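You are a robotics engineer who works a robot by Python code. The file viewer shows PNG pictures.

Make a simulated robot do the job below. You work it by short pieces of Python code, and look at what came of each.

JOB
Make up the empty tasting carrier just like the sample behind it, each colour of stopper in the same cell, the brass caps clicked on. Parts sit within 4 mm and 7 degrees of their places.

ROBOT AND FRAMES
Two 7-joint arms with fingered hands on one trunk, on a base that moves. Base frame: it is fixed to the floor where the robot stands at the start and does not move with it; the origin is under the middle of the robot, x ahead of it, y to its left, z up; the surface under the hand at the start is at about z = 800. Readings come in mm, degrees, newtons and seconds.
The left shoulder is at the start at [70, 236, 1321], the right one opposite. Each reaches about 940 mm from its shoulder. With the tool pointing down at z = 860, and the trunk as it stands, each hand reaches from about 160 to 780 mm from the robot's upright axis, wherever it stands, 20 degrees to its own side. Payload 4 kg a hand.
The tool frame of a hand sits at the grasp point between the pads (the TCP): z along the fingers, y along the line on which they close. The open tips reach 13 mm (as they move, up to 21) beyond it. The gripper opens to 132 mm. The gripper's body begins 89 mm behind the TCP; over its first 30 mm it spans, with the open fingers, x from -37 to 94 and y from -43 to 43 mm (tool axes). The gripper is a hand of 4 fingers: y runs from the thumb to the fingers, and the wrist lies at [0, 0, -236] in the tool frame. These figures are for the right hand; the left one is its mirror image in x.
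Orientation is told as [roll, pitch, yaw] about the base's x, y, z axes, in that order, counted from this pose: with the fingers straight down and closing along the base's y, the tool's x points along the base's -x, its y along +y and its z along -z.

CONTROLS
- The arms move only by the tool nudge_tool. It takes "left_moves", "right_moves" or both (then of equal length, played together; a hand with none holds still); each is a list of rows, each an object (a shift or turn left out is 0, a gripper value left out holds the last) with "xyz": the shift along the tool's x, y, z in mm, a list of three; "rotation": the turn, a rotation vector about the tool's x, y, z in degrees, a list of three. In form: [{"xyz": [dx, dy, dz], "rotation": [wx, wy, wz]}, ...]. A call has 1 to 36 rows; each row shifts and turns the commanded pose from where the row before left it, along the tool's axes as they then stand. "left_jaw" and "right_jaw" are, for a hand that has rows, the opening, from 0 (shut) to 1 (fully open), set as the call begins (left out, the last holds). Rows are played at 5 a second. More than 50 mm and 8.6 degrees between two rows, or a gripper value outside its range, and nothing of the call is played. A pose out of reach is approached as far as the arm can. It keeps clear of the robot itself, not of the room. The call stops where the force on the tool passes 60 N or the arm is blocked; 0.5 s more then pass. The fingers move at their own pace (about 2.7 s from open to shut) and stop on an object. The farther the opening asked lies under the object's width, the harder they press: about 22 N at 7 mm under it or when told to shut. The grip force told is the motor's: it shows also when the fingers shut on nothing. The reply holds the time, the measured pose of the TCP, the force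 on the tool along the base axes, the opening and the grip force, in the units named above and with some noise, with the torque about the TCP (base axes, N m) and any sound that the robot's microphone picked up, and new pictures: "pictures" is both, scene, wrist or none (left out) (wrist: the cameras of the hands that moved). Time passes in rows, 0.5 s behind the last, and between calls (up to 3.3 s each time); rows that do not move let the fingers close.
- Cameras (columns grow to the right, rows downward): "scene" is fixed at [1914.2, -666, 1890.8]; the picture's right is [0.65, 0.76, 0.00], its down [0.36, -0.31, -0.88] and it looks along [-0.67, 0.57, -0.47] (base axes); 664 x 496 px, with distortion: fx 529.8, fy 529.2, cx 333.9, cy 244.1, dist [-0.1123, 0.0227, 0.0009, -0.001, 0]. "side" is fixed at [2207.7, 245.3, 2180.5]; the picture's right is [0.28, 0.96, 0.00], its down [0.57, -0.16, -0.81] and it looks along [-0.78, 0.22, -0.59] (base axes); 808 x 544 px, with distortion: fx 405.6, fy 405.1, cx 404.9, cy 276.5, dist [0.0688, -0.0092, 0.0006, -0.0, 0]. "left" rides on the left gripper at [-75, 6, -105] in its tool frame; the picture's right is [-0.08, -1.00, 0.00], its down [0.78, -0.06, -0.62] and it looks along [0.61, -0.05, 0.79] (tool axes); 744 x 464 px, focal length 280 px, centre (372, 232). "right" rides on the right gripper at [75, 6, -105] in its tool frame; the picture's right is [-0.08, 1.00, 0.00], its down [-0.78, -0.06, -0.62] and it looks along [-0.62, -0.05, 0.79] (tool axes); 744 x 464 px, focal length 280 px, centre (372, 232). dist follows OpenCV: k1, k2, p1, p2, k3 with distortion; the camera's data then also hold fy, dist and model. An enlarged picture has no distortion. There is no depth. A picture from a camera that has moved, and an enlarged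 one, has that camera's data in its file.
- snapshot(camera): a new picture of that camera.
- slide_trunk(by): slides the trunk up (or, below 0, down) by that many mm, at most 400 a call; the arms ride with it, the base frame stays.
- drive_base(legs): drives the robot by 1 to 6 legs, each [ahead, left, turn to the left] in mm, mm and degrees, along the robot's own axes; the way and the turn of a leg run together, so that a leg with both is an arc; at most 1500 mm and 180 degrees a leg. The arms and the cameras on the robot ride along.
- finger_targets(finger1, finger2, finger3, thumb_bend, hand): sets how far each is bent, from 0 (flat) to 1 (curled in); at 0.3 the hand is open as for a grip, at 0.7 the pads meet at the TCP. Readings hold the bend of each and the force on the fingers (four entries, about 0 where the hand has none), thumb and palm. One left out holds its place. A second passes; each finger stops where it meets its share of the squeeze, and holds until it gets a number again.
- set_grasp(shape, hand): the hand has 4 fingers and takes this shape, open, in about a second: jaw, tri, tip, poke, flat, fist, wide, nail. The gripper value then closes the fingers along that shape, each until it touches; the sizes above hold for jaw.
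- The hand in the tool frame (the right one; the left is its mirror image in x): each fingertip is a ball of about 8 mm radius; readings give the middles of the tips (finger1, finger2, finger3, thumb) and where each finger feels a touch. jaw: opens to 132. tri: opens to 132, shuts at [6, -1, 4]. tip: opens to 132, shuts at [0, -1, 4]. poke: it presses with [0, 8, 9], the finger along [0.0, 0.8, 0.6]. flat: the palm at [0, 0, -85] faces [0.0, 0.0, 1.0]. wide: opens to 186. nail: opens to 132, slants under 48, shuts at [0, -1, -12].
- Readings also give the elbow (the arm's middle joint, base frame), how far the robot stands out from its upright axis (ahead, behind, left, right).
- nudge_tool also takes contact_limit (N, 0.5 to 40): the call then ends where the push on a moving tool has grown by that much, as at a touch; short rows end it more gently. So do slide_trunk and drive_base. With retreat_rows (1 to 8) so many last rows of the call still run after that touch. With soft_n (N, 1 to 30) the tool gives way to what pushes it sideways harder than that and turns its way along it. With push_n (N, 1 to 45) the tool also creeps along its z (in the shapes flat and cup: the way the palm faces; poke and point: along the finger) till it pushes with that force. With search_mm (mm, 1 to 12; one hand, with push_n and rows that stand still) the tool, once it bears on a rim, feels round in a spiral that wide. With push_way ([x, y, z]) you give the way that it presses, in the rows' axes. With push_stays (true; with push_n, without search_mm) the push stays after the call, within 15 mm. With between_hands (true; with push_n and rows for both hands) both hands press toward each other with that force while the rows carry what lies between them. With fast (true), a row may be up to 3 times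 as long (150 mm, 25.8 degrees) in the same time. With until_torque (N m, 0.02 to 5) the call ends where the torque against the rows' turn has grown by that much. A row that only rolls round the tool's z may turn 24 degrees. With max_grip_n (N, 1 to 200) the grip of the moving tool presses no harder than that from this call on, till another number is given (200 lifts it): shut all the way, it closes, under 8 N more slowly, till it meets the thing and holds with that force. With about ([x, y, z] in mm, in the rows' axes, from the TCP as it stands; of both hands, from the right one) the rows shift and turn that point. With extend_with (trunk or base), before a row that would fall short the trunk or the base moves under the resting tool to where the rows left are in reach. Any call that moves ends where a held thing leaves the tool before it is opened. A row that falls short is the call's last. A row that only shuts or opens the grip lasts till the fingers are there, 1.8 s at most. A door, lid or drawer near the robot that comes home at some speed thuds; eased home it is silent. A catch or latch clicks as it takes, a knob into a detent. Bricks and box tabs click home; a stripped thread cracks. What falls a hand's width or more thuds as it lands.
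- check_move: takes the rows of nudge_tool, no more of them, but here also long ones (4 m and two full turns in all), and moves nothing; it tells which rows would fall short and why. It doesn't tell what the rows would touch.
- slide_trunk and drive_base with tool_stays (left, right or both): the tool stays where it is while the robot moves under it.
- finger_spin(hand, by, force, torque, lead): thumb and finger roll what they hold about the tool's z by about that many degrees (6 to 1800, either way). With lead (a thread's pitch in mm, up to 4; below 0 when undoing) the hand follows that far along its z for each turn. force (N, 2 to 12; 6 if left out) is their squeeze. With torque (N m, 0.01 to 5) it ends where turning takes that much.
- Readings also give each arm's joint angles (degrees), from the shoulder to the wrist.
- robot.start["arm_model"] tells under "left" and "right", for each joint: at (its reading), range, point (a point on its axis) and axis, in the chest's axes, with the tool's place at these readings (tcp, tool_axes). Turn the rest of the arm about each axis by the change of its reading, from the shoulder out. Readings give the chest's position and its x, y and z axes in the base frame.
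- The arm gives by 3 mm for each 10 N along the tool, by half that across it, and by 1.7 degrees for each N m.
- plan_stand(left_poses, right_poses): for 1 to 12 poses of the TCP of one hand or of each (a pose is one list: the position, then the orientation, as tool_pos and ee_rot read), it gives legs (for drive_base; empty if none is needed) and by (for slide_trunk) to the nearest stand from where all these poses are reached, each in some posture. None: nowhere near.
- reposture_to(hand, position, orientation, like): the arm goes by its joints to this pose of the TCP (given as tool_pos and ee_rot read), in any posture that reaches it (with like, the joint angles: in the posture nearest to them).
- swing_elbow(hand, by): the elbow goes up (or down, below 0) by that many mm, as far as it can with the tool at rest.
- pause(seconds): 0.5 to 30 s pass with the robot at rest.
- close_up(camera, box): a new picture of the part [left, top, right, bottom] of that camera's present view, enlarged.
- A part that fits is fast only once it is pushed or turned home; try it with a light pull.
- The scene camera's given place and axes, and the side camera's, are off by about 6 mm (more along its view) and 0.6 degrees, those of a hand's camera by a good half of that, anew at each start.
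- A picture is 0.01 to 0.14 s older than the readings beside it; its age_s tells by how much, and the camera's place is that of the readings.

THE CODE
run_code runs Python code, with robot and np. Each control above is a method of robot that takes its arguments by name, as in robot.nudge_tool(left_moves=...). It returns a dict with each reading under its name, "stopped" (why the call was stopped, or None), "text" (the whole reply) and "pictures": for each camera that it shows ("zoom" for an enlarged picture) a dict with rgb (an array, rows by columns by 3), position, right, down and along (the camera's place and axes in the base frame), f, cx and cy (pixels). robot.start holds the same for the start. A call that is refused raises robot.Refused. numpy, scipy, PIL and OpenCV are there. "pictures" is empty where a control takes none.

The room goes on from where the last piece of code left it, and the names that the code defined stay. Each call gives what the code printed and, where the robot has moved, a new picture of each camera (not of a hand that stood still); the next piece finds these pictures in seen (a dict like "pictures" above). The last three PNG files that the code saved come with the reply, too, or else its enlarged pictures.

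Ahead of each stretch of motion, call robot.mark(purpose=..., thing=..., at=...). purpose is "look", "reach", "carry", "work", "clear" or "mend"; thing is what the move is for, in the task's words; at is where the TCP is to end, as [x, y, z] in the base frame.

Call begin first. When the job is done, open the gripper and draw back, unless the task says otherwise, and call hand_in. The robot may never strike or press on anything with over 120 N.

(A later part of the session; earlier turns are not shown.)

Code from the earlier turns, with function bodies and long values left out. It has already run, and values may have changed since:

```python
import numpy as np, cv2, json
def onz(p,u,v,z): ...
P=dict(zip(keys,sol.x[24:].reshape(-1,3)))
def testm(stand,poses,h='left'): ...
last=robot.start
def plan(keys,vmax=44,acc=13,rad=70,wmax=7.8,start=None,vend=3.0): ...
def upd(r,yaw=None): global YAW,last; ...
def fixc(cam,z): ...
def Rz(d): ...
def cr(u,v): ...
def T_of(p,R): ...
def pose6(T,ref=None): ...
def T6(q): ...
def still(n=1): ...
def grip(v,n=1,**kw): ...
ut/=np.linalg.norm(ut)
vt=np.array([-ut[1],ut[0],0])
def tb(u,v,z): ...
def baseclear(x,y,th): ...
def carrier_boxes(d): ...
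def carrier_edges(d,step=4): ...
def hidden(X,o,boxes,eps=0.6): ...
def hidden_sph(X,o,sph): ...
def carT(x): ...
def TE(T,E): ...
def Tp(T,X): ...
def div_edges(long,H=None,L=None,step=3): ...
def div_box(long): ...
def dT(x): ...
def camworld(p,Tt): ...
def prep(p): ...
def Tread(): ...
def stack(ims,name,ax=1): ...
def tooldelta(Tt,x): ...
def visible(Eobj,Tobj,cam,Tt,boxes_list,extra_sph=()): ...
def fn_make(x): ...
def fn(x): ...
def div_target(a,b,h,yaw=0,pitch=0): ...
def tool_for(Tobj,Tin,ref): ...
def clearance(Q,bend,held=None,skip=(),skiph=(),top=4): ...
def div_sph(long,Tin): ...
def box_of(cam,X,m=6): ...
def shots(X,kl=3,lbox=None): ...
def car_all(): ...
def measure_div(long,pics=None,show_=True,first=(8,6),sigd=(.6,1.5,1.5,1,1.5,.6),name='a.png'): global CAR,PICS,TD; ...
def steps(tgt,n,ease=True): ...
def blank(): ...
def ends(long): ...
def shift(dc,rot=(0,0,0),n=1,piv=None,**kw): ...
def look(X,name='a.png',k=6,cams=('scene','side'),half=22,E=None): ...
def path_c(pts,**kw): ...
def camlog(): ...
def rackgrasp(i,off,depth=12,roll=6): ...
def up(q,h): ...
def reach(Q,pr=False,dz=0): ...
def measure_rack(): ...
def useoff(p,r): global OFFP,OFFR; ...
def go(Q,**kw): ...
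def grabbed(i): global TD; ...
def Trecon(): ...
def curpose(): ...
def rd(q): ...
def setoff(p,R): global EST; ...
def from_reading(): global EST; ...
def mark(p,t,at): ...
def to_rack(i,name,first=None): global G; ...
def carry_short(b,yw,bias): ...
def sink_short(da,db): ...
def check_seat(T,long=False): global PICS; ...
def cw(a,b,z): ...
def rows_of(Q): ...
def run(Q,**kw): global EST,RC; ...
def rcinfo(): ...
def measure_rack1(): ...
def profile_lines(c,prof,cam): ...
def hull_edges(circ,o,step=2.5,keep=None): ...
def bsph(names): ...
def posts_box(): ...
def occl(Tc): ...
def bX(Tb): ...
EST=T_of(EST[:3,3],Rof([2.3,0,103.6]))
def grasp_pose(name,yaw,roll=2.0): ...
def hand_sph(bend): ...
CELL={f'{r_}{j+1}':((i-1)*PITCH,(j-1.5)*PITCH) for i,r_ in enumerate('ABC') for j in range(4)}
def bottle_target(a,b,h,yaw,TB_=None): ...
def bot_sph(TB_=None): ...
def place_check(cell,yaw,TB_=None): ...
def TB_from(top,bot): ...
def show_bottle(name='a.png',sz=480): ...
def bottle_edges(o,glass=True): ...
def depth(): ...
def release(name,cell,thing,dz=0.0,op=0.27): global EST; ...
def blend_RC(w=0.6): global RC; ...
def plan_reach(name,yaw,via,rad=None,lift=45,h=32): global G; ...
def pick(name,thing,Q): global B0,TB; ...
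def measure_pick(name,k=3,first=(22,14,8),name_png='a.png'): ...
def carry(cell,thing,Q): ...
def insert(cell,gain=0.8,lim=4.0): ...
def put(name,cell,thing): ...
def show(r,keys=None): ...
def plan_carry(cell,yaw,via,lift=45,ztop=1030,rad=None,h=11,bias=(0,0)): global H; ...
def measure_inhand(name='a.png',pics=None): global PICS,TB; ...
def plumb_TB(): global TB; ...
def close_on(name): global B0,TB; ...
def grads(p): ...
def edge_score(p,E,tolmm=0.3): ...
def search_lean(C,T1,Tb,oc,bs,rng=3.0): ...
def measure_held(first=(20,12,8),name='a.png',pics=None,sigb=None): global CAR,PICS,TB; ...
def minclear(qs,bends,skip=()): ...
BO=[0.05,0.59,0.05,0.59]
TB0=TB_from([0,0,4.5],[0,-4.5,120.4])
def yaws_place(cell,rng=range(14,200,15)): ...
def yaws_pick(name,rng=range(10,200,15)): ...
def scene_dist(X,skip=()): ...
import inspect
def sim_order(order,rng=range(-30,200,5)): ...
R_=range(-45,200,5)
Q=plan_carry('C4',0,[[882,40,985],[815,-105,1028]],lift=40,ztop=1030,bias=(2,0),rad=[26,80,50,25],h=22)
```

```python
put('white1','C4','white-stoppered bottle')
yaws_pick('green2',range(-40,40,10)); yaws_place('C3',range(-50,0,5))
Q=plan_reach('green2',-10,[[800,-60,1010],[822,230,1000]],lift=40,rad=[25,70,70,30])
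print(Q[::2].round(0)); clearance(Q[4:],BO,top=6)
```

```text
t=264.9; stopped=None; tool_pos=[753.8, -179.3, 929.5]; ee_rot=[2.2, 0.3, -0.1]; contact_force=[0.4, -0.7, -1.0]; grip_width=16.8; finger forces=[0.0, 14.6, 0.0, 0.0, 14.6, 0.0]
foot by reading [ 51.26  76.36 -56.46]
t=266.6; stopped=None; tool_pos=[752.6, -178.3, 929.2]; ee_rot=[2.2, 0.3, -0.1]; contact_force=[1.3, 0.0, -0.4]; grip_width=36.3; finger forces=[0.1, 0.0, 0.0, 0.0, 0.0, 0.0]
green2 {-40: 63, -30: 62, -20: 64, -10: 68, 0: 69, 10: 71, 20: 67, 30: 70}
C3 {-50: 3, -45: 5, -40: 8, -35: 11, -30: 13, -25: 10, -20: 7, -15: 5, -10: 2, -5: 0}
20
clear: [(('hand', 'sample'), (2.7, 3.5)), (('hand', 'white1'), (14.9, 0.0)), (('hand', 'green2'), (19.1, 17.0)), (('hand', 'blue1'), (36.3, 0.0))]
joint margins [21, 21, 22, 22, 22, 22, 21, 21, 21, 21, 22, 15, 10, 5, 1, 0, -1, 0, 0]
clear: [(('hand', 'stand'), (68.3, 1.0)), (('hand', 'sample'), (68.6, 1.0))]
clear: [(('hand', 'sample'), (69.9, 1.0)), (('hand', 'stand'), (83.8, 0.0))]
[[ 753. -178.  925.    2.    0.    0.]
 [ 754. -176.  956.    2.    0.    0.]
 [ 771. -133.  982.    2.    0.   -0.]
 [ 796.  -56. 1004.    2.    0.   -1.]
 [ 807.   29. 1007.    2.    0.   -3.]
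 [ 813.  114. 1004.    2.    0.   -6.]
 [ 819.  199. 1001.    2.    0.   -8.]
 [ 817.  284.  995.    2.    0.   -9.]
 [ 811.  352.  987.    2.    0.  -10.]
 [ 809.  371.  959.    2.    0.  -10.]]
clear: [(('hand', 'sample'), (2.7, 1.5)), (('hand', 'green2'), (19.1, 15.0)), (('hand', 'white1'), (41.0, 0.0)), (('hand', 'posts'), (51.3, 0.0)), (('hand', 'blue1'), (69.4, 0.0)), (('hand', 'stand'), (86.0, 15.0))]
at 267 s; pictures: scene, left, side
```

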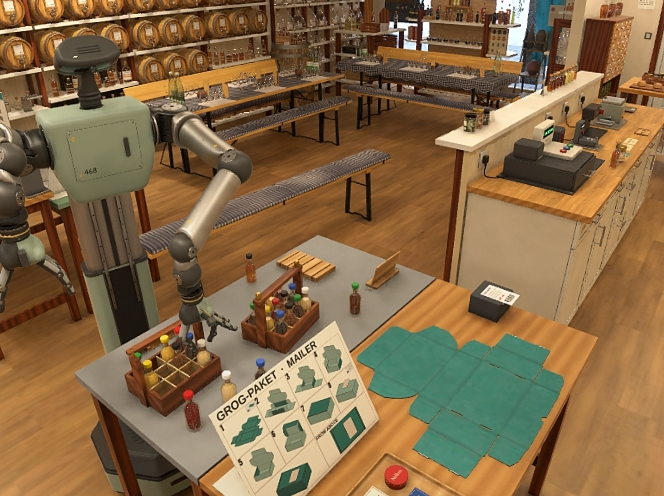

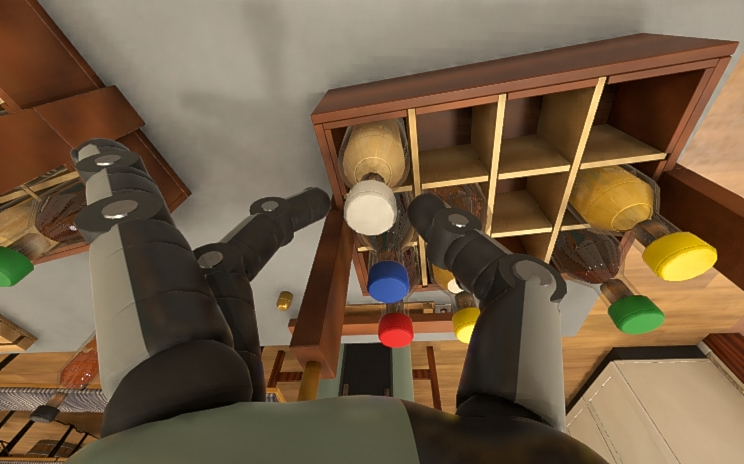

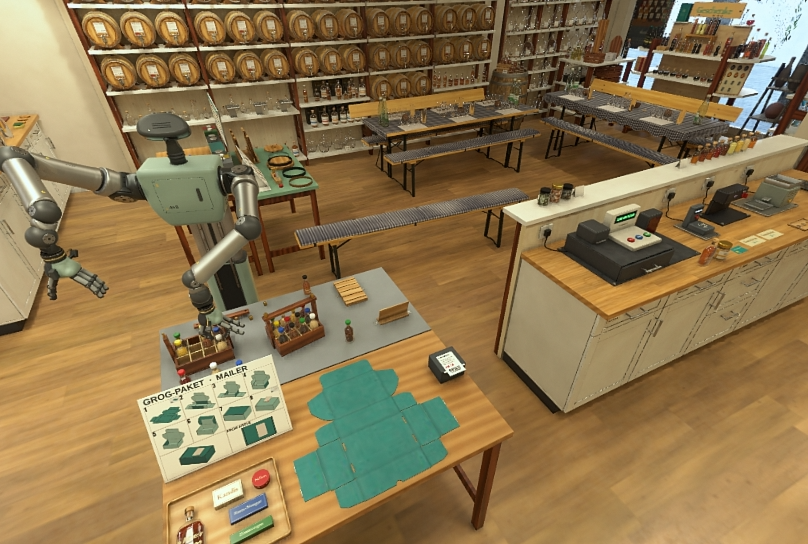

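```python
Q=plan_reach('green2',22,[[806,-80,1030],[822,200,1022]],lift=42,rad=[25,70,80,30])
print(Q[::2].round(0)); clearance(Q[4:],BO,top=6)
```

```text
20
clear: [(('hand', 'white1'), (16.4, 0.0)), (('hand', 'green2'), (19.1, 17.0)), (('hand', 'sample'), (20.3, 3.5)), (('hand', 'posts'), (36.4, 0.0))]
joint margins [21, 21, 22, 22, 21, 21, 20, 20, 20, 19, 19, 19, 19, 20, 21, 21, 19, 19, 19]
clear: [(('hand', 'stand'), (68.1, 1.0)), (('hand', 'sample'), (89.8, 1.0))]
clear: [(('hand', 'stand'), (83.9, 1.0)), (('hand', 'sample'), (90.6, 0.0))]
[[ 753. -178.  925.    2.    0.    0.]
 [ 754. -176.  957.    2.    0.    0.]
 [ 776. -137.  994.    2.    0.    1.]
 [ 803.  -62. 1024.    2.    0.    3.]
 [ 812.   23. 1027.    2.    0.    8.]
 [ 817.  109. 1025.    2.    0.   12.]
 [ 819.  195. 1019.    2.    0.   17.]
 [ 816.  280. 1005.    2.    0.   21.]
 [ 811.  350.  989.    2.    0.   22.]
 [ 809.  371.  959.    2.    0.   22.]]
clear: [(('hand', 'green2'), (19.1, 15.0)), (('hand', 'sample'), (20.3, 1.5)), (('hand', 'white1'), (52.6, 0.0)), (('hand', 'posts'), (58.7, 0.0)), (('hand', 'blue1'), (79.4, 0.0)), (('hand', 'stand'), (85.9, 15.0))]
at 267 s; pictures: none, as the robot has not moved
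```

```python
pick('green2','green-stoppered bottle',Q)
Q=plan_carry('C3',-30,[[868,230,972,2,0,15],[880,20,990],[835,-175,1030]],lift=40,ztop=1032,bias=(3,-2),rad=[26,80,80,50,25],h=22)
print(Q[::2].round(0))
```

```text
t=271.0; stopped=None; tool_pos=[810.5, 370.0, 952.2]; ee_rot=[2.0, -0.2, 21.5]; contact_force=[-0.3, 0.4, 0.4]; grip_width=40.2; finger forces=[0.0, 0.1, 0.0, 0.0, 0.0, 0.0]
dTool [ 2.42  0.27 -0.05]
reading-vision [-1.33 -1.46  2.26] [ 0.05 -0.09 -0.36]
a.png origin 249 55 scale 0.828
off [ 2.7   0.59 -0.78]
t=272.9; stopped=None; tool_pos=[807.5, 369.7, 923.2]; ee_rot=[2.0, -0.1, 21.9]; contact_force=[0.3, -0.1, -0.4]; grip_width=40.2; finger forces=[0.0, 0.0, 0.0, 0.0, 0.0, 0.0]
dTool [ 0.96 -0.88 -0.06]
reading-vision [-1.24 -0.46  3.47] [ 0.03 -0.05 -0.16]
a.png origin 238 41 scale 0.7029
off in tool [ 0.64 -0.47 -1.03]
t=274.4; stopped=None; tool_pos=[807.5, 369.9, 922.7]; ee_rot=[1.8, -0.1, 22.0]; contact_force=[-0.2, 0.9, 0.2]; grip_width=16.9; finger forces=[0.0, 12.5, 0.0, 0.1, 12.0, 0.1]
[0.08, 0.65, 0.06, 0.65] [None, [0.7, 11.2, 5.0], None, [-1.2, -10.7, 2.6]]
n,med|r|: [(230, 1.29)]
d [ 0.16 -0.37  0.11 -0.76] in tool [-0.47 -0.3   5.83] [ -1.91  -4.54 121.74]
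a.png origin 244 41 scale 0.8671
25
clear: [(('held', 'white1'), (11.1, 22.0)), (('held', 'black2'), (11.8, 22.0)), (('held', 'carrier'), (22.2, 22.0)), (('held', 'sample'), (25.6, 10.25)), (('held', 'blue2'), (30.2, 13.5))]
joint margins [20, 20, 20, 21, 23, 23, 23, 23, 22, 22, 22, 22, 22, 22, 22, 22, 22, 22, 22, 22, 22, 22, 22, 22]
clear: [(('hand', 'white1'), (15.0, 3.0)), (('hand', 'black2'), (15.8, 3.0)), (('hand', 'blue1'), (50.7, 3.0))]
clear: [(('hand', 'white1'), (13.1, 3.0)), (('hand', 'black2'), (13.6, 3.0)), (('hand', 'carrier'), (52.6, 3.0))]
[[ 809.  370.  920.    2.   -0.   22.]
 [ 809.  369.  944.    2.   -0.   22.]
 [ 819.  345.  962.    2.   -0.   22.]
 [ 843.  288.  967.    2.   -0.   19.]
 [ 865.  214.  973.    2.   -0.   14.]
 [ 873.  138.  980.    2.   -0.    7.]
 [ 876.   61.  987.    2.   -0.   -1.]
 [ 870.  -15.  998.    2.   -0.  -11.]
 [ 855.  -89. 1012.    2.   -0.  -20.]
 [ 834. -161. 1027.    2.   -0.  -27.]
 [ 794. -207. 1031.    2.   -0.  -30.]
 [ 769. -228. 1024.    2.   -0.  -30.]
 [ 766. -230. 1007.    2.   -0.  -30.]]
at 274 s; pictures: scene, left, side, a.png
```

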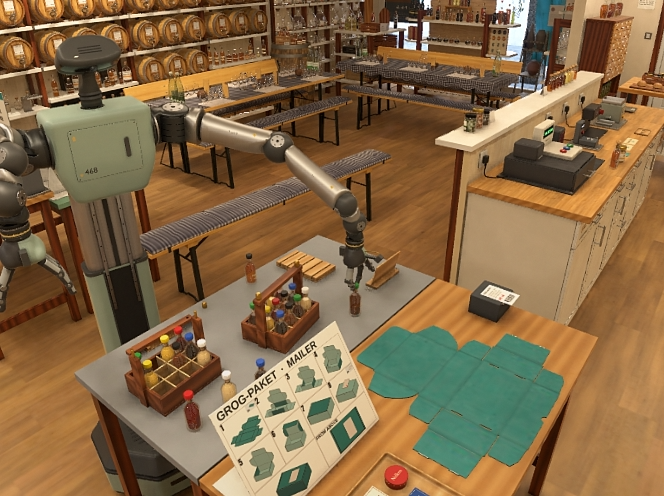

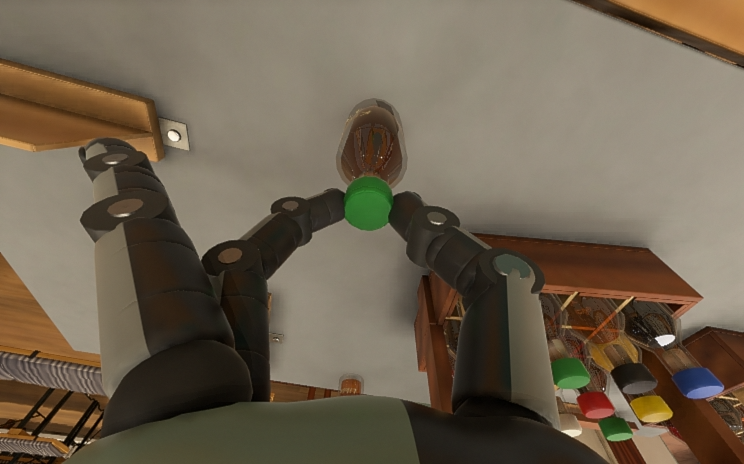

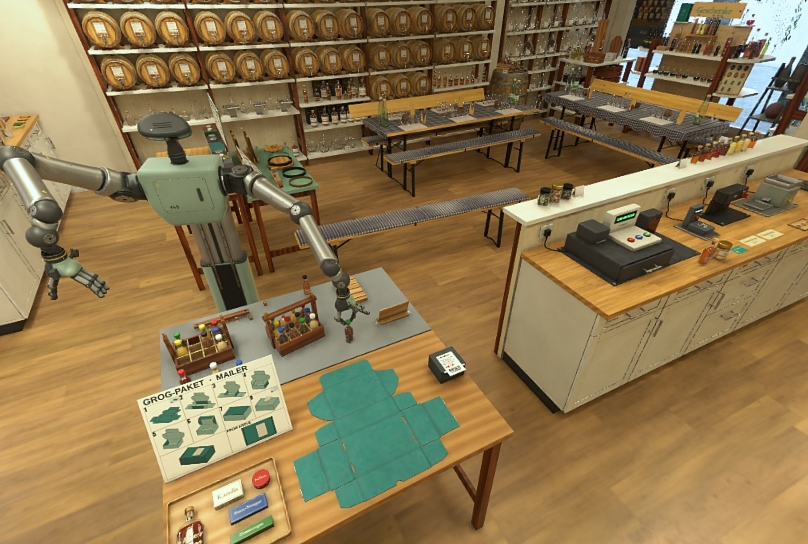

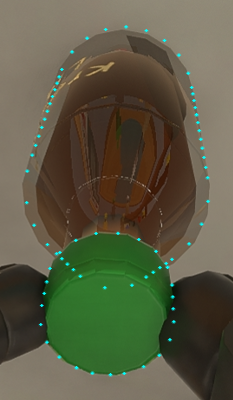

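```python
Tl=carry('C3','green-stoppered bottle',Q)
```

```text
t=280.3; stopped=None; tool_pos=[764.4, -231.0, 1011.0]; ee_rot=[1.9, -0.1, -30.5]; contact_force=[-0.1, 0.3, -3.2]; grip_width=16.8; finger forces=[0.0, 13.8, 0.0, 0.0, 13.7, 0.0]
[0.18, 0.66, 0.18, 0.65]
lean -0.6 -0.2 score 506 of 621 next 467
n,med|r|: [(676, 0.44), (711, 0.39), (636, 0.61)]
dTool [-0.8  -0.76  0.71  0.11 -0.03 -0.24] dCar [-0.07  0.05  0.02]
reading-vision [ 0.33 -0.68  2.44] [-0.22  0.02 -0.26]
bottom [51.61 21.38 22.92] stopper [ 51.44  22.67 138.91] | in tool [-0.72 -0.47  6.48] [ -1.71  -5.53 122.37]
cell [50.6 25.3]
at 280 s; pictures: scene, left, side, a.png
```

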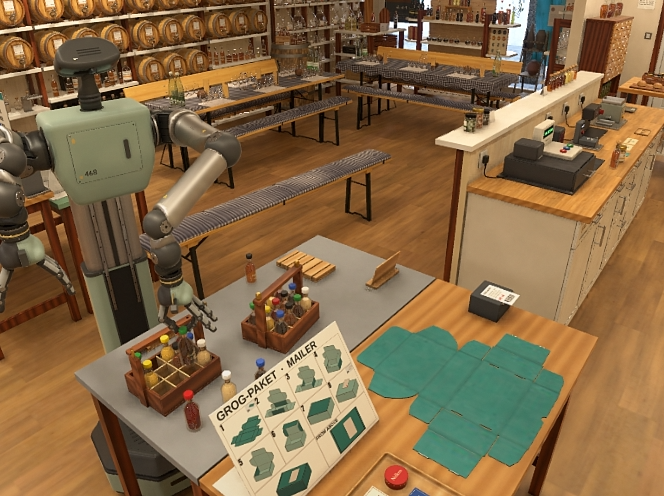

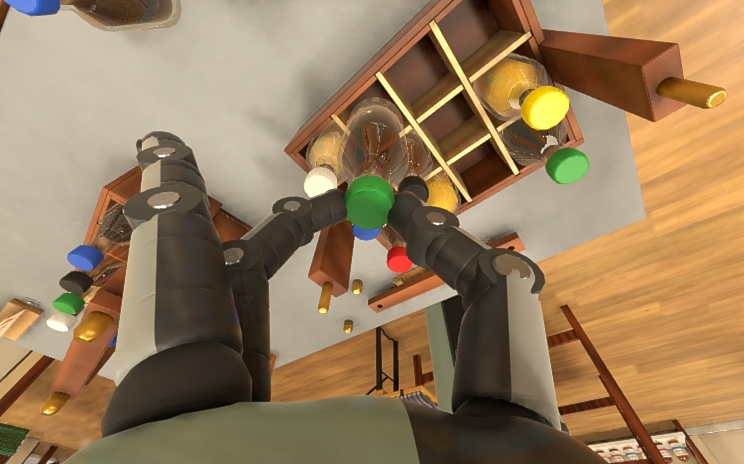

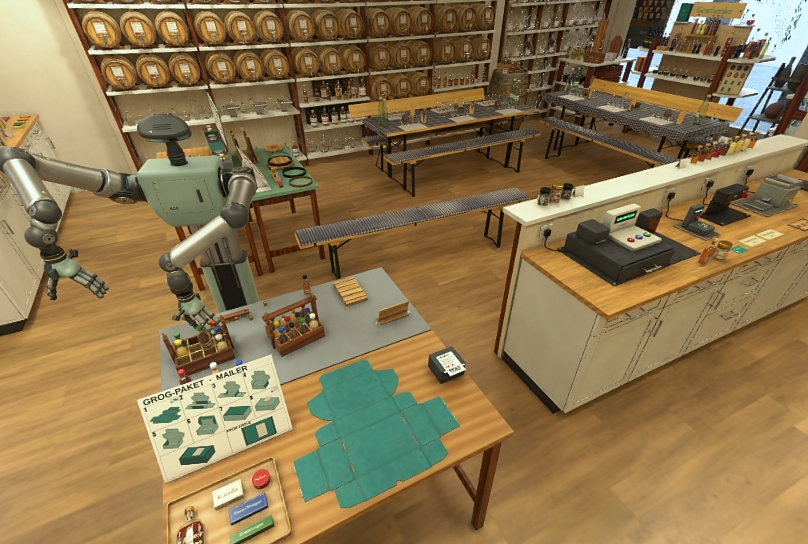

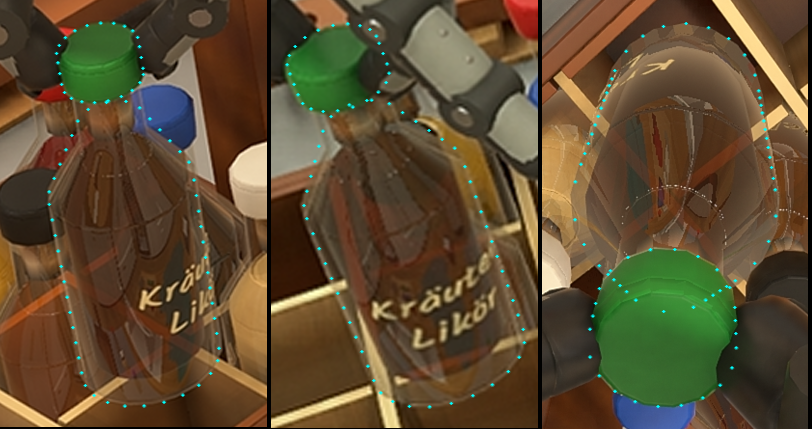

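```python
put('green2','C3','green-stoppered bottle')
print(last['text'])
```

```text
t=284.5; stopped=None; tool_pos=[761.9, -229.3, 930.0]; ee_rot=[2.4, 0.5, -30.3]; contact_force=[-0.8, 0.5, 1.2]; grip_width=16.9; finger forces=[0.1, 14.6, 0.1, 0.0, 14.3, 0.0]
foot by reading [ 49.02  25.82 -57.96]
t=286.2; stopped=None; tool_pos=[763.1, -228.5, 927.6]; ee_rot=[2.4, 0.5, -30.3]; contact_force=[0.9, -0.7, -0.7]; grip_width=35.5; finger forces=[0.1, 0.1, 0.0, 0.0, 0.0, 0.1]
t: 286.2
left_tool_pos: [763.1, -228.5, 927.6]
left_ee_rot: [2.4, 0.5, -30.3]
left_contact_force: [0.9, -0.7, -0.7]
left_mean force: [-0.25, 0.07, 1.09]
left_torque: [0.0, -0.02, 0.0]
left_grip_width: 35.5
left_grasp_force: 0.0
left_shape: tip
left_bend: [0.02, 0.59, 0.03, 0.59]
left_finger forces: [0.1, 0.1, 0.0, 0.0, 0.0, 0.1]
left_fingertips: [[-22.9, 102.1, -12.1], [0.3, 26.5, 4.4], [23.1, 100.7, -10.0], [-0.6, -26.8, 3.3]]
left_joint angles: [84.3, 2.0, -120.9, 72.2, -60.6, 1.9, -133.6]
left_elbow: [657.5, -17.3, 1389.2]
right_tool_pos: [756.8, -553.3, 1252.5]
right_ee_rot: [0.1, 0.1, -4.2]
right_contact_force: [-0.5, 0.0, -0.9]
right_mean force: [0.09, 0.24, 0.08]
right_torque: [-0.01, 0.01, 0.0]
right_grip_width: 131.9
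right_grasp_force: 0.1
right_shape: jaw
right_bend: [0.3, 0.3, 0.3, 0.3]
right_finger forces: [0.0, 0.0, 0.0, 0.0, 0.1, 0.0]
right_fingertips: [[22.8, 74.1, 5.0], [-0.2, 74.3, 4.9], [-23.0, 74.2, 5.0], [-0.3, -74.9, 3.6]]
right_joint angles: [-41.3, 145.3, 35.0, 98.6, -62.2, 34.4, 53.4]
right_elbow: [480.3, -647.3, 1644.4]
left joints allow a turn about the tool's z of: [50.0, -320.0]
trunk travel left (down, up): [-919.0, 21.0]
robot x, y, heading: [227.2, -206.0, -4.1]
stands out: [632.0, 288.0, 305.0, 504.0]
chest position: [232.6, -210.0, 1439.1]
chest axes: [[0.9974, -0.0722, -0.004], [0.0722, 0.9974, 0.0011], [0.0039, -0.0014, 1.0]]
at 286 s; pictures: scene, left, side
```

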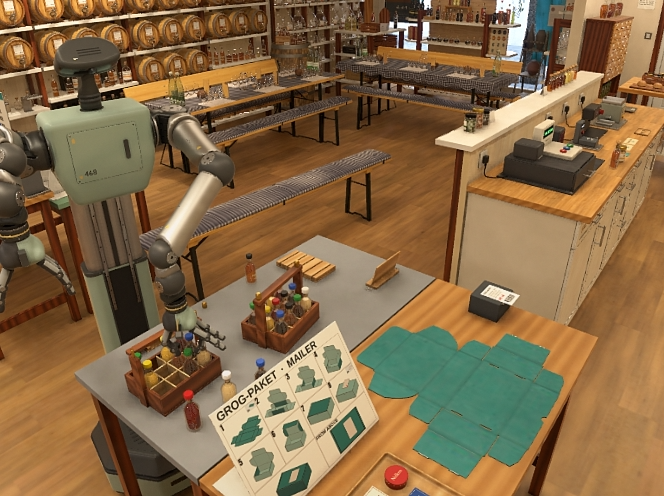

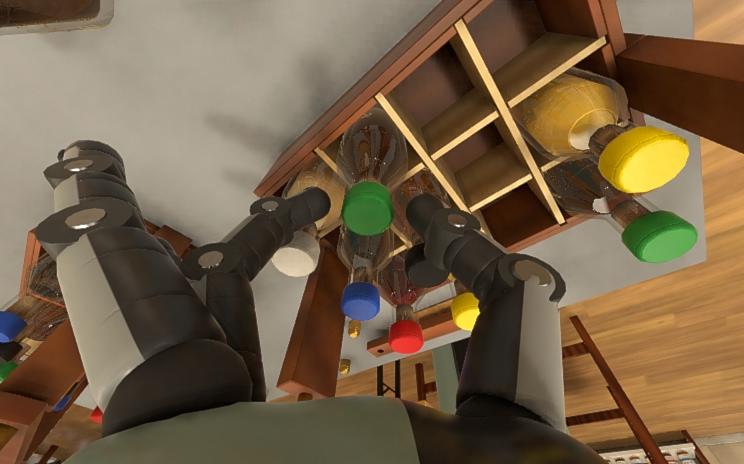

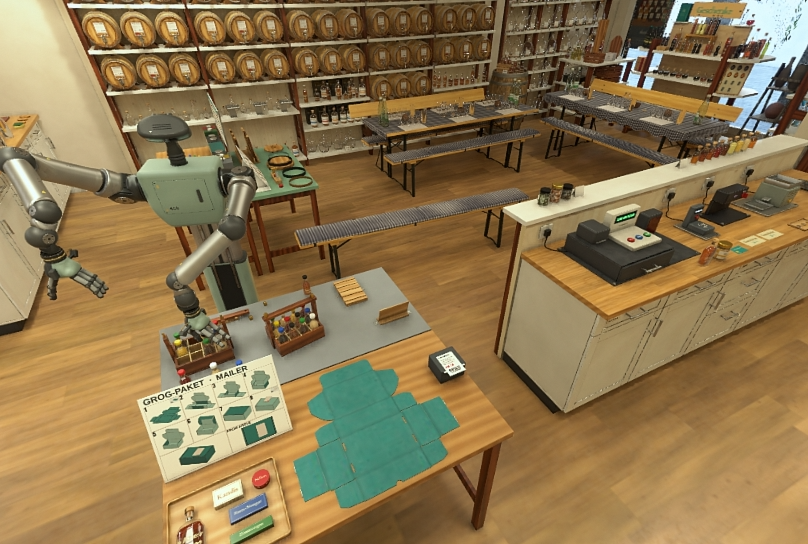

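```python
sim_order([('blue2','C1'),('red2','B2'),('white2','A2'),('black1','C2')],R_)
print()
sim_order([('blue2','C1'),('red2','B2'),('black1','C2'),('white2','A2')],R_)
for n in ['blue2','red2','white2']: yaws_pick(n,range(-20,200,15))
import time
t0=time.time(); print(testm((227,-206,-4.1,1370),[grasp_pose('blue2',y) for y in (10,40,70,100)]),time.time()-t0)
for r in (160,200,230,260,300,600,640,680,720):
    print(r,{z:testm((0,0,0,z),[[74+r,236,815,0,0,101],[74+r,236,915,0,0,101],[74+r,236,915,0,0,60],[74+r,236,1020,0,0,101]]) for z in (1300,1370,1440)})
```

```text
blue2 C1 {15: 3, 45: 4, 65: 7, 70: 7, 75: 4, 185: 5, 190: 8, 195: 12}
red2 B2 {95: 4, 100: 10, 105: 13, 110: 7}
white2 A2 {45: 5, 50: 8, 55: 11, 60: 12, 65: 9, 70: 6, 75: 4, 130: 3, 135: 5, 140: 8, 145: 11, 150: 12, 155: 9, 160: 7, 165: 4}
black1 C2 {-45: 5, -40: 8, -35: 11, -30: 12, -25: 9, -20: 6, -15: 4}

blue2 C1 {15: 3, 45: 4, 65: 7, 70: 7, 75: 4, 185: 5, 190: 8, 195: 12}
red2 B2 {95: 4, 100: 10, 105: 13, 110: 7}
black1 C2 {-45: 5, -40: 8, -35: 11, -30: 12, -25: 9, -20: 6, -15: 4}
white2 A2 {45: 5, 50: 8, 55: 11, 60: 12, 65: 9, 70: 6, 75: 4, 130: 3, 135: 5, 140: 8, 145: 11, 150: 12, 155: 9, 160: 7, 165: 4}
blue2 {-20: 18, -5: 31, 10: 32, 25: 35, 40: 44, 55: 51, 70: 47, 85: 44, 100: 43, 115: 39, 130: 19, 145: 1, 160: 0, 175: 1, 190: -2}
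red2 {-20: 3, -5: 3, 10: 1, 25: 7, 40: 29, 55: 43, 70: 44, 85: 45, 100: 47, 115: 47, 130: 47, 145: 49, 160: 57, 175: 53, 190: 53}
white2 {-20: 0, -5: 2, 10: -2, 25: 12, 40: 31, 55: 48, 70: 36, 85: 30, 100: 31, 115: 29, 130: 34, 145: 24, 160: 3, 175: 3, 190: 2}
[12, 9, 8, 9] 0.11965465545654297
160 {1300: [4, -95, -95, -172], 1370: [16, 0, 0, -133], 1440: [28, 11, 11, -49]}
200 {1300: [9, -37, -37, -109], 1370: [20, 5, 5, -69], 1440: [28, 15, 15, 0]}
230 {1300: [13, 0, 0, -59], 1370: [23, 9, 9, -23], 1440: [28, 19, 19, 4]}
260 {1300: [17, 5, 5, -10], 1370: [27, 13, 13, 2], 1440: [28, 23, 23, 9]}
300 {1300: [22, 12, 12, 6], 1370: [28, 20, 20, 10], 1440: [29, 26, 26, 16]}
600 {1300: [22, 18, 19, 15], 1370: [4, 21, 21, 17], 1440: [-186, 17, 16, 20]}
640 {1300: [-72, 9, 9, 8], 1370: [-184, -20, -19, 11], 1440: [-214, -151, -151, 4]}
680 {1300: [-203, -166, -166, -154], 1370: [-218, -212, -212, -153], 1440: [-226, -213, -213, -190]}
720 {1300: [-229, -223, -223, -220], 1370: [-234, -228, -228, -220], 1440: [-243, -232, -232, -237]}
at 286 s; pictures: none, as the robot has not moved
```

```python
print(P['tNR'],ut,vt)
def edge(x,y): return float(-(np.array([x,y,0])-P['tNR']*[1,1,0])@ut)
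print('edge now',edge(227,-206),baseclear(227,-206,-4.1))
def poses_left():
    L=[]
    for n,y in(('blue2',60),('red2',90),('white2',58),('black1',20)): L+= [grasp_pose(n,y),up(grasp_pose(n,y),60)]
    for c,y in(('C1',67),('B2',104),('A2',59),('C2',-30)): L+=[bottle_target(*CELL[c],h,y,TB0) for h in(85,-57)]
    L+=[[499,-208,815,0,0,101],[505,-208,900,0,0,101],[720,-265,1030,0,0,103.7],[519.5,-77,810,0,0,60],[426,-7,810,0,0,60],[694,-158,1030,0,0,60],[746,-372,1030,0,0,60]]
    return L
PL=poses_left()
for S in[(322,-170),(318,-150),(325,-190),(315,-200)]:
    for th in(-4,-12,-20,-30):
        o=Rz(th)[:2,:2]@np.array([74,236]); x,y=np.array(S)-o
        print(S,th,(round(x),round(y)),'base',baseclear(x,y,th),'edge',round(edge(x,y)),testm((x,y,th,1430),PL))
```

```text
[ 473.27 -492.35  795.08] [0.98 0.19 0.  ] [-0.19  0.98  0.  ]
edge now 188.43103429924824 54
(322, -170) -4 (232, -400) base -26 edge 220 [5, 17, 6, 19, 20, 21, 12, 12, 21, 24, 20, 24, 21, 24, 20, 20, 28, 14, 21, 28, 27, 18, 23]
(322, -170) -12 (201, -385) base 6 edge 248 [7, 18, 8, 19, 20, 21, 17, 15, 20, 25, 19, 25, 19, 24, 20, 21, 28, 14, 20, 28, 26, 17, 22]
(322, -170) -20 (172, -366) base 34 edge 273 [10, 19, 10, 20, 21, 21, 22, 18, 18, 25, 17, 25, 18, 24, 18, 21, 28, 14, 18, 28, 26, 15, 21]
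(322, -170) -30 (140, -337) base 62 edge 299 [13, 20, 12, 20, 22, 20, 17, 13, 16, 25, 15, 25, 15, 25, 16, 22, 28, 14, 16, 27, 26, 12, 20]
(318, -150) -4 (228, -380) base -21 edge 220 [3, 16, -18, 14, 18, 20, 14, 13, 21, 24, 21, 24, 21, 24, 20, 20, 28, 16, 21, 28, 27, 19, 23]
(318, -150) -12 (197, -365) base 14 edge 248 [5, 17, -6, 15, 18, 20, 18, 16, 20, 24, 19, 25, 20, 24, 20, 21, 28, 15, 20, 28, 27, 17, 22]
(318, -150) -20 (168, -346) base 44 edge 273 [7, 18, 0, 16, 19, 20, 12, 19, 19, 25, 18, 25, 18, 24, 19, 21, 29, 15, 19, 28, 26, 16, 21]
(318, -150) -30 (136, -317) base 75 edge 299 [10, 19, 3, 17, 21, 20, 19, 12, 17, 25, 16, 25, 16, 25, 16, 22, 29, 15, 17, 28, 26, 13, 20]
(325, -190) -4 (235, -420) base -31 edge 221 [6, 17, 14, 20, 20, 21, 12, 11, 20, 25, 20, 24, 20, 24, 20, 20, 28, 14, 20, 28, 26, 18, 23]
(325, -190) -12 (204, -405) base -1 edge 249 [8, 18, 16, 20, 21, 21, 16, 15, 19, 25, 18, 25, 19, 24, 19, 21, 27, 14, 19, 28, 26, 16, 22]
(325, -190) -20 (175, -386) base 24 edge 273 [10, 19, 17, 20, 22, 21, 21, 18, 18, 25, 17, 25, 17, 24, 18, 22, 27, 13, 18, 28, 26, 14, 21]
(325, -190) -30 (143, -357) base 49 edge 299 [13, 20, 19, 20, 23, 20, 15, 13, 16, 25, 14, 25, 14, 25, 15, 22, 27, 13, 16, 27, 25, 11, 19]
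(315, -200) -4 (225, -430) base -21 edge 233 [-34, 10, 6, 18, 17, 20, 11, 11, 20, 25, 20, 24, 20, 24, 20, 20, 28, 15, 20, 28, 26, 18, 23]
(315, -200) -12 (194, -415) base 6 edge 260 [-18, 12, 7, 19, 18, 20, 16, 15, 19, 25, 18, 25, 18, 24, 19, 21, 28, 15, 19, 28, 26, 16, 22]
(315, -200) -20 (165, -396) base 30 edge 285 [0, 13, 9, 20, 19, 20, 22, 18, 18, 25, 16, 25, 16, 24, 18, 21, 28, 14, 18, 28, 26, 14, 21]
(315, -200) -30 (133, -367) base 53 edge 311 [3, 15, 12, 20, 21, 20, 16, 13, 15, 25, 14, 25, 14, 25, 15, 22, 28, 14, 15, 27, 25, 11, 19]
at 286 s; pictures: none, as the robot has not moved
```

```python
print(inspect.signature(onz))
def leg_to(x0,y0,t0,x1,y1,t1):
    d=Rz(-t0)[:2,:2]@np.array([x1-x0,y1-y0]); f=np.radians(t1-t0)
    Mf=lambda f:np.array([[np.sin(f),-(1-np.cos(f))],[1-np.cos(f),np.sin(f)]])/f
    al=np.linalg.solve(Mf(f),d)
    path=[np.r_[np.array([x0,y0])+Rz(t0)[:2,:2]@(Mf(f*s)@(al*s)),t0+(t1-t0)*s] for s in np.linspace(0.001,1,9)]
    return [al[0],al[1],t1-t0],path
th=-27; x,y=np.array([324,-178])-Rz(th)[:2,:2]@np.array([74,236])
LEG,path=leg_to(227.2,-206,-4.1,x,y,th); print(x,y,LEG)
print([baseclear(*p) for p in path]); print([testm((*p,1440),[[815,-190,1020,2,0,10]])[0] for p in path]); print(testm((x,y,th,1440),PL))
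sd=fixc('side',seen['side'])
for px in[(25,328),(72,275),(5,335)]: print(px,onz(sd,px,0))
for p in path[::4]: print('right hand',p[:2]+Rz(p[2])[:2,:2]@np.array([632,-306]),'elbow',p[:2]+Rz(p[2])[:2,:2]@np.array([284,-504]))
```

```text
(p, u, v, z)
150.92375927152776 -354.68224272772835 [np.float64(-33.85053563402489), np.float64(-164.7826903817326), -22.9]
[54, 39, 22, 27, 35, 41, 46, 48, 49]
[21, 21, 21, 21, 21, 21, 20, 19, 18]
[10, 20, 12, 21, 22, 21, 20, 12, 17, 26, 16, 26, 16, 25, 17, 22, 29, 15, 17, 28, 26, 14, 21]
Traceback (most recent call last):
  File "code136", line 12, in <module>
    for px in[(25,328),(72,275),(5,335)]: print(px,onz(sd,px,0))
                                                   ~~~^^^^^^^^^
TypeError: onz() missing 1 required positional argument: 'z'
at 286 s; pictures: none, as the robot has not moved
```

```python
for mid in[(190,-245,-10),(180,-260,-14),(175,-275,-15),(185,-240,-12)]:
    l1,p1=leg_to(227.2,-206,-4.1,*mid); l2,p2=leg_to(*mid,x,y,th)
    print(mid,np.round(l1),np.round(l2),[baseclear(*p) for p in p1+p2])
sd=fixc('side',seen['side'])
for px in[(25,328),(72,275),(5,335)]: print(px,onz(sd,*px,0))
for p in path[::4]: print('right hand',p[:2]+Rz(p[2])[:2,:2]@np.array([632,-306]),'elbow',p[:2]+Rz(p[2])[:2,:2]@np.array([284,-504]))
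from PIL import Image
Image.fromarray(seen['side']['rgb'][100:420,0:330]).resize((990,960),Image.LANCZOS).save('a.png')
```

```text
(190, -245, -10) [-32. -43.  -6.] [  -2. -117.  -17.] [54, 52, 50, 48, 46, 44, 42, 39, 41, 41, 46, 49, 52, 53, 53, 53, 51, 49]
(180, -260, -14) [-38. -61. -10.] [  6. -99. -13.] [54, 51, 47, 43, 39, 34, 41, 48, 55, 55, 57, 57, 57, 57, 56, 54, 52, 49]
(175, -275, -15) [-40. -77. -11.] [  6. -83. -12.] [54, 49, 44, 39, 33, 36, 44, 51, 58, 58, 58, 58, 58, 57, 56, 54, 52, 49]
(185, -240, -12) [-37. -40.  -8.] [   6. -120.  -15.] [54, 53, 51, 50, 48, 46, 44, 45, 51, 51, 54, 56, 57, 57, 56, 55, 52, 49]
(25, 328) [ -833.85 -1851.46     0.  ]
(72, 275) [-1515.37 -1766.96     0.  ]
(5, 335) [ -787.6  -1951.19     0.  ]
right hand [ 835.52 -556.81] elbow [ 474.18 -729.28]
right hand [ 723.22 -748.57] elbow [ 334.86 -845.95]
right hand [ 575.12 -914.25] elbow [ 175.16 -932.68]
at 286 s; pictures: a.png
```

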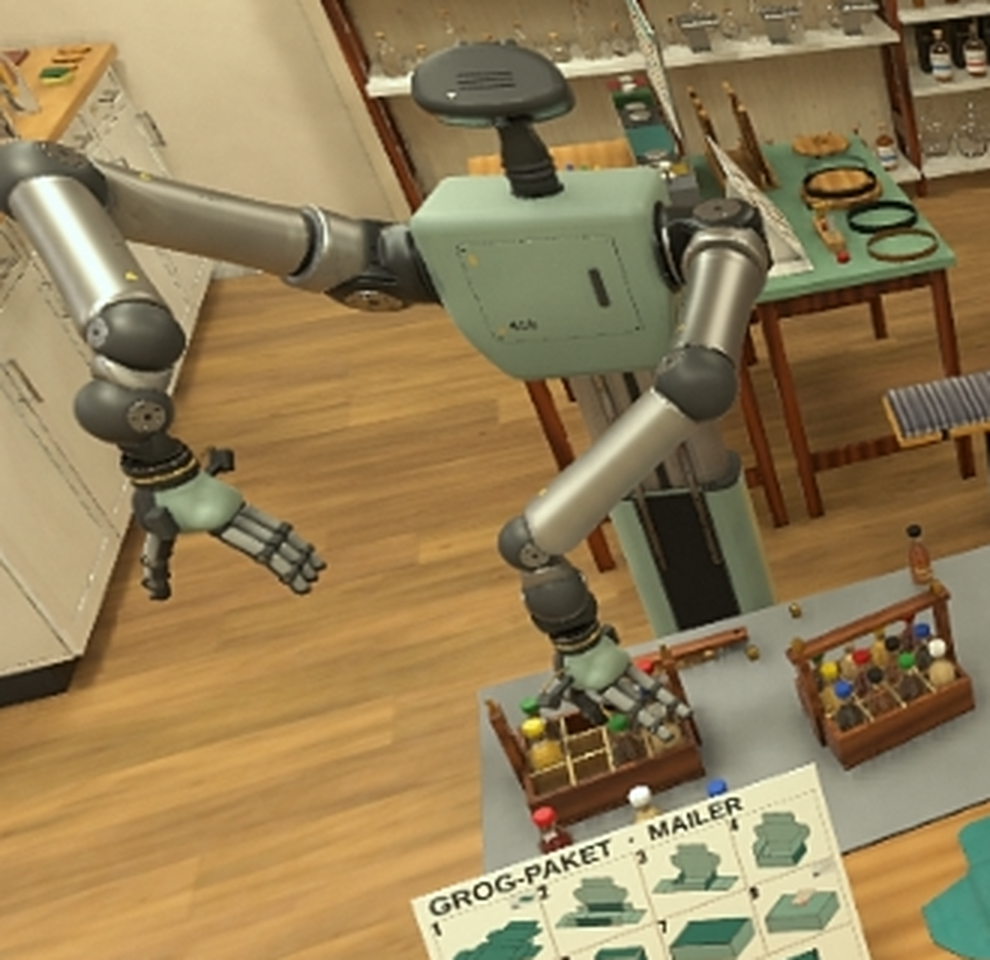

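```python
c0=curpose(); tgt=[868,-135,1005,2,0,25]
Q=plan([up(list(c0),42),[800,-200,1000],tgt],rad=[22,40]); print(len(Q)); clearance(Q[2:],BO,top=4); reach(Q)
l1,p1=leg_to(227.2,-206,-4.1,185,-240,-12); l2,p2=leg_to(185,-240,-12,x+2,y-3,th)
print([testm((*p,1440),[tgt])[0] for p in (p1+p2)[::2]])
```

```text
12
clear: [(('hand', 'green2'), (17.9, 0.0)), (('hand', 'black2'), (25.0, 0.0)), (('hand', 'white1'), (25.7, 0.0)), (('hand', 'blue1'), (58.9, 0.0))]
joint margins [22, 22, 21, 21, 21, 21, 20, 20, 20, 20, 19]
[20, 20, 20, 20, 20, 21, 21, 21, 20]
at 286 s; pictures: none, as the robot has not moved
```

```python
mark('reach','blue-stoppered bottle',grasp_pose('blue2',62))
go(Q,left_jaw=0.31)
r=robot.drive_base(legs=[[round(float(v),1) for v in l1],[round(float(v),1) for v in l2]],tool_stays='left')
upd(r); from_reading(); RC=EST[:3,:3].copy()
print(r['robot x, y, heading'],r['chest position'],r['left_joint angles'],r['right_tool_pos'],baseclear(*r['robot x, y, heading']))
```

```text
t=288.8; stopped=None; tool_pos=[868.4, -133.0, 1006.7]; ee_rot=[1.8, 0.1, 25.1]; contact_force=[0.3, -0.2, 0.1]; grip_width=40.0; finger forces=[0.0, 0.1, 0.0, 0.1, 0.1, 0.1]
t=294.1; stopped=None; tool_pos=[868.3, -135.1, 1003.6]; ee_rot=[2.1, 0.2, 24.6]; contact_force=[-0.6, 0.3, -0.7]; grip_width=40.0; finger forces=[0.1, 0.0, 0.0, 0.1, 0.0, 0.0]
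[151.6, -357.0, -27.5] [156.6, -359.0, 1427.7] [94.2, 58.7, -120.0, 70.7, -67.3, 9.8, -114.6] [501.7, -884.4, 1249.3] 46
at 294 s; pictures: scene, right, left, side
```

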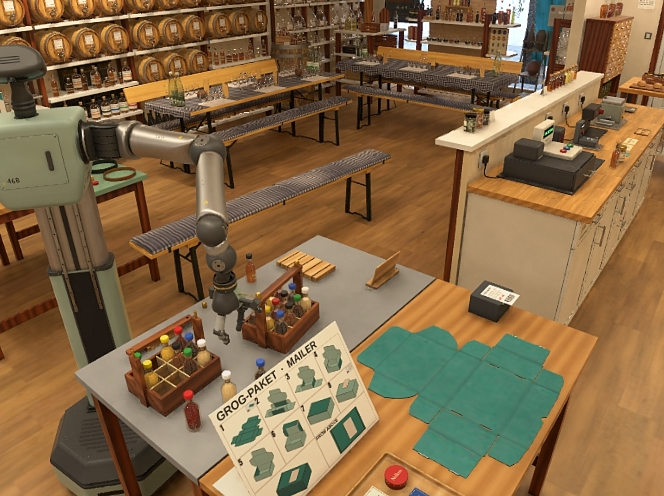

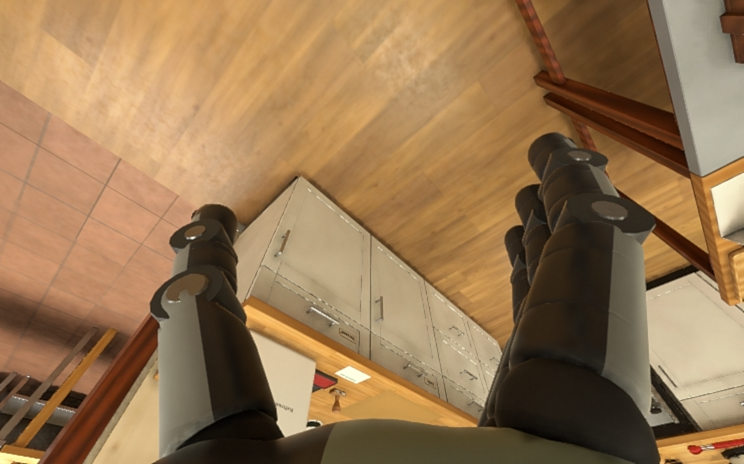

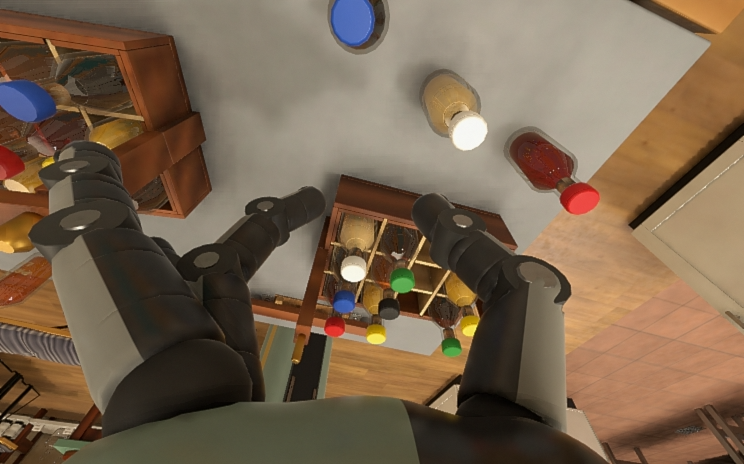

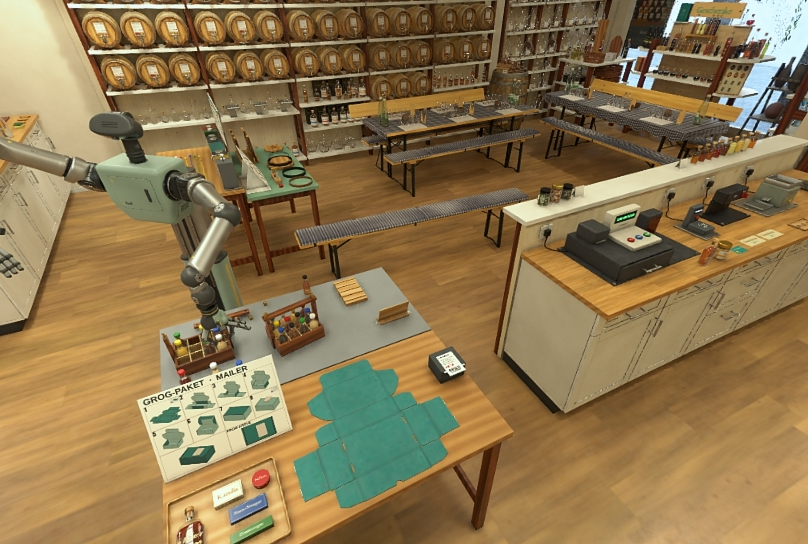

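```python
G=grasp_pose('blue2',60)
Q=plan([[G[0]-6,G[1]-5,G[2]+66,2,0,57],up(G,32)],rad=[25]); print(len(Q)); clearance(Q,BO,top=4); reach(Q); reach(np.array([Q[-1],up(G,15),G]))
clearance(np.array([up(G,32),G]),BO,top=3,skip=('blue2',))
print(robot.check_move(left_moves=rows_of(np.vstack([Q,[G]])))['text'])
```

```text
8
clear: [(('hand', 'blue2'), (19.1, 7.0)), (('hand', 'poster'), (62.4, 7.0)), (('hand', 'white2'), (68.1, 2.0)), (('hand', 'sample'), (74.8, 7.0))]
joint margins [17, 17, 18, 18, 19, 21, 22]
joint margins [21, 17]
clear: [(('hand', 'poster'), (50.2, 1.0)), (('hand', 'sample'), (68.2, 1.0)), (('hand', 'white2'), (69.5, 1.0))]
every row is in reach
left fingertips at the last pose, as now bent (base frame): [[850.0, -23.0, 938.0], [902.0, -80.0, 917.0], [828.0, -64.0, 936.0], [952.0, -109.0, 918.0]]
at 294 s; pictures: scene, side
```

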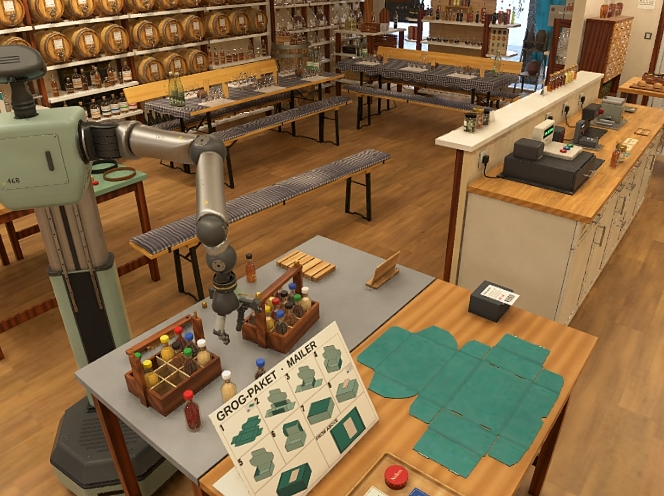

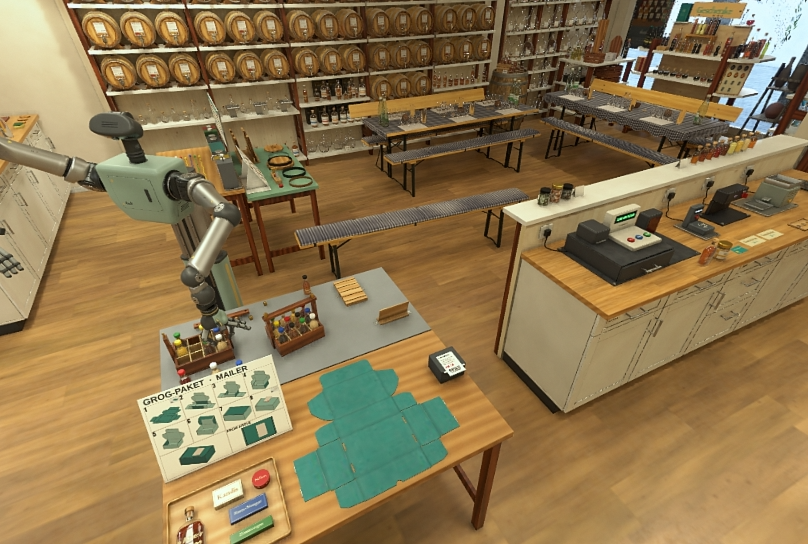

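```python
pick('blue2','blue-stoppered bottle',Q)
Q=plan_carry('C1',67,[[850,-150,1010],[822,-290,1030]],lift=45,ztop=1030,bias=(2,1),rad=[28,60,40,22],h=22)
print(Q[::2].round(0)); clearance(Q[2:],[0.2,.65,.2,.65],bot_sph(),top=8,skip=('table',))
```

```text
t=296.1; stopped=None; tool_pos=[925.6, -94.1, 953.4]; ee_rot=[2.0, 0.0, 59.5]; contact_force=[0.4, 0.4, -0.2]; grip_width=40.0; finger forces=[0.0, 0.0, 0.1, 0.1, 0.0, 0.0]
Traceback (most recent call last):
  File "code141", line 1, in <module>
    pick('blue2','blue-stoppered bottle',Q)
    ~~~~^^^^^^^^^^^^^^^^^^^^^^^^^^^^^^^^^^^
  File "code98", line 4, in pick
    x=measure_pick(name); d=curpose()[:3]-up(G,32)[:3]; print('off',d); blend_RC(0.4)
  File "code99", line 4, in measure_pick
    pic=prep(mosaic('left',box_of('left',bX(Tb),12),k)); pic['ss']=k/2; x=np.zeros(3); oth=bsph([n for n in BOT if n!=name]); z3=np.zeros(3)
                           ~~~~~~^^^^^^^^^^^^^^^^^^
  File "code38", line 3, in box_of
    p=camworld(dict(S['left']),Trecon()) if cam=='left' else adj(S[cam],CA[cam])
                    ~^^^^^^^^
TypeError: tuple indices must be integers or slices, not str
at 296 s; pictures: scene, left, side
```

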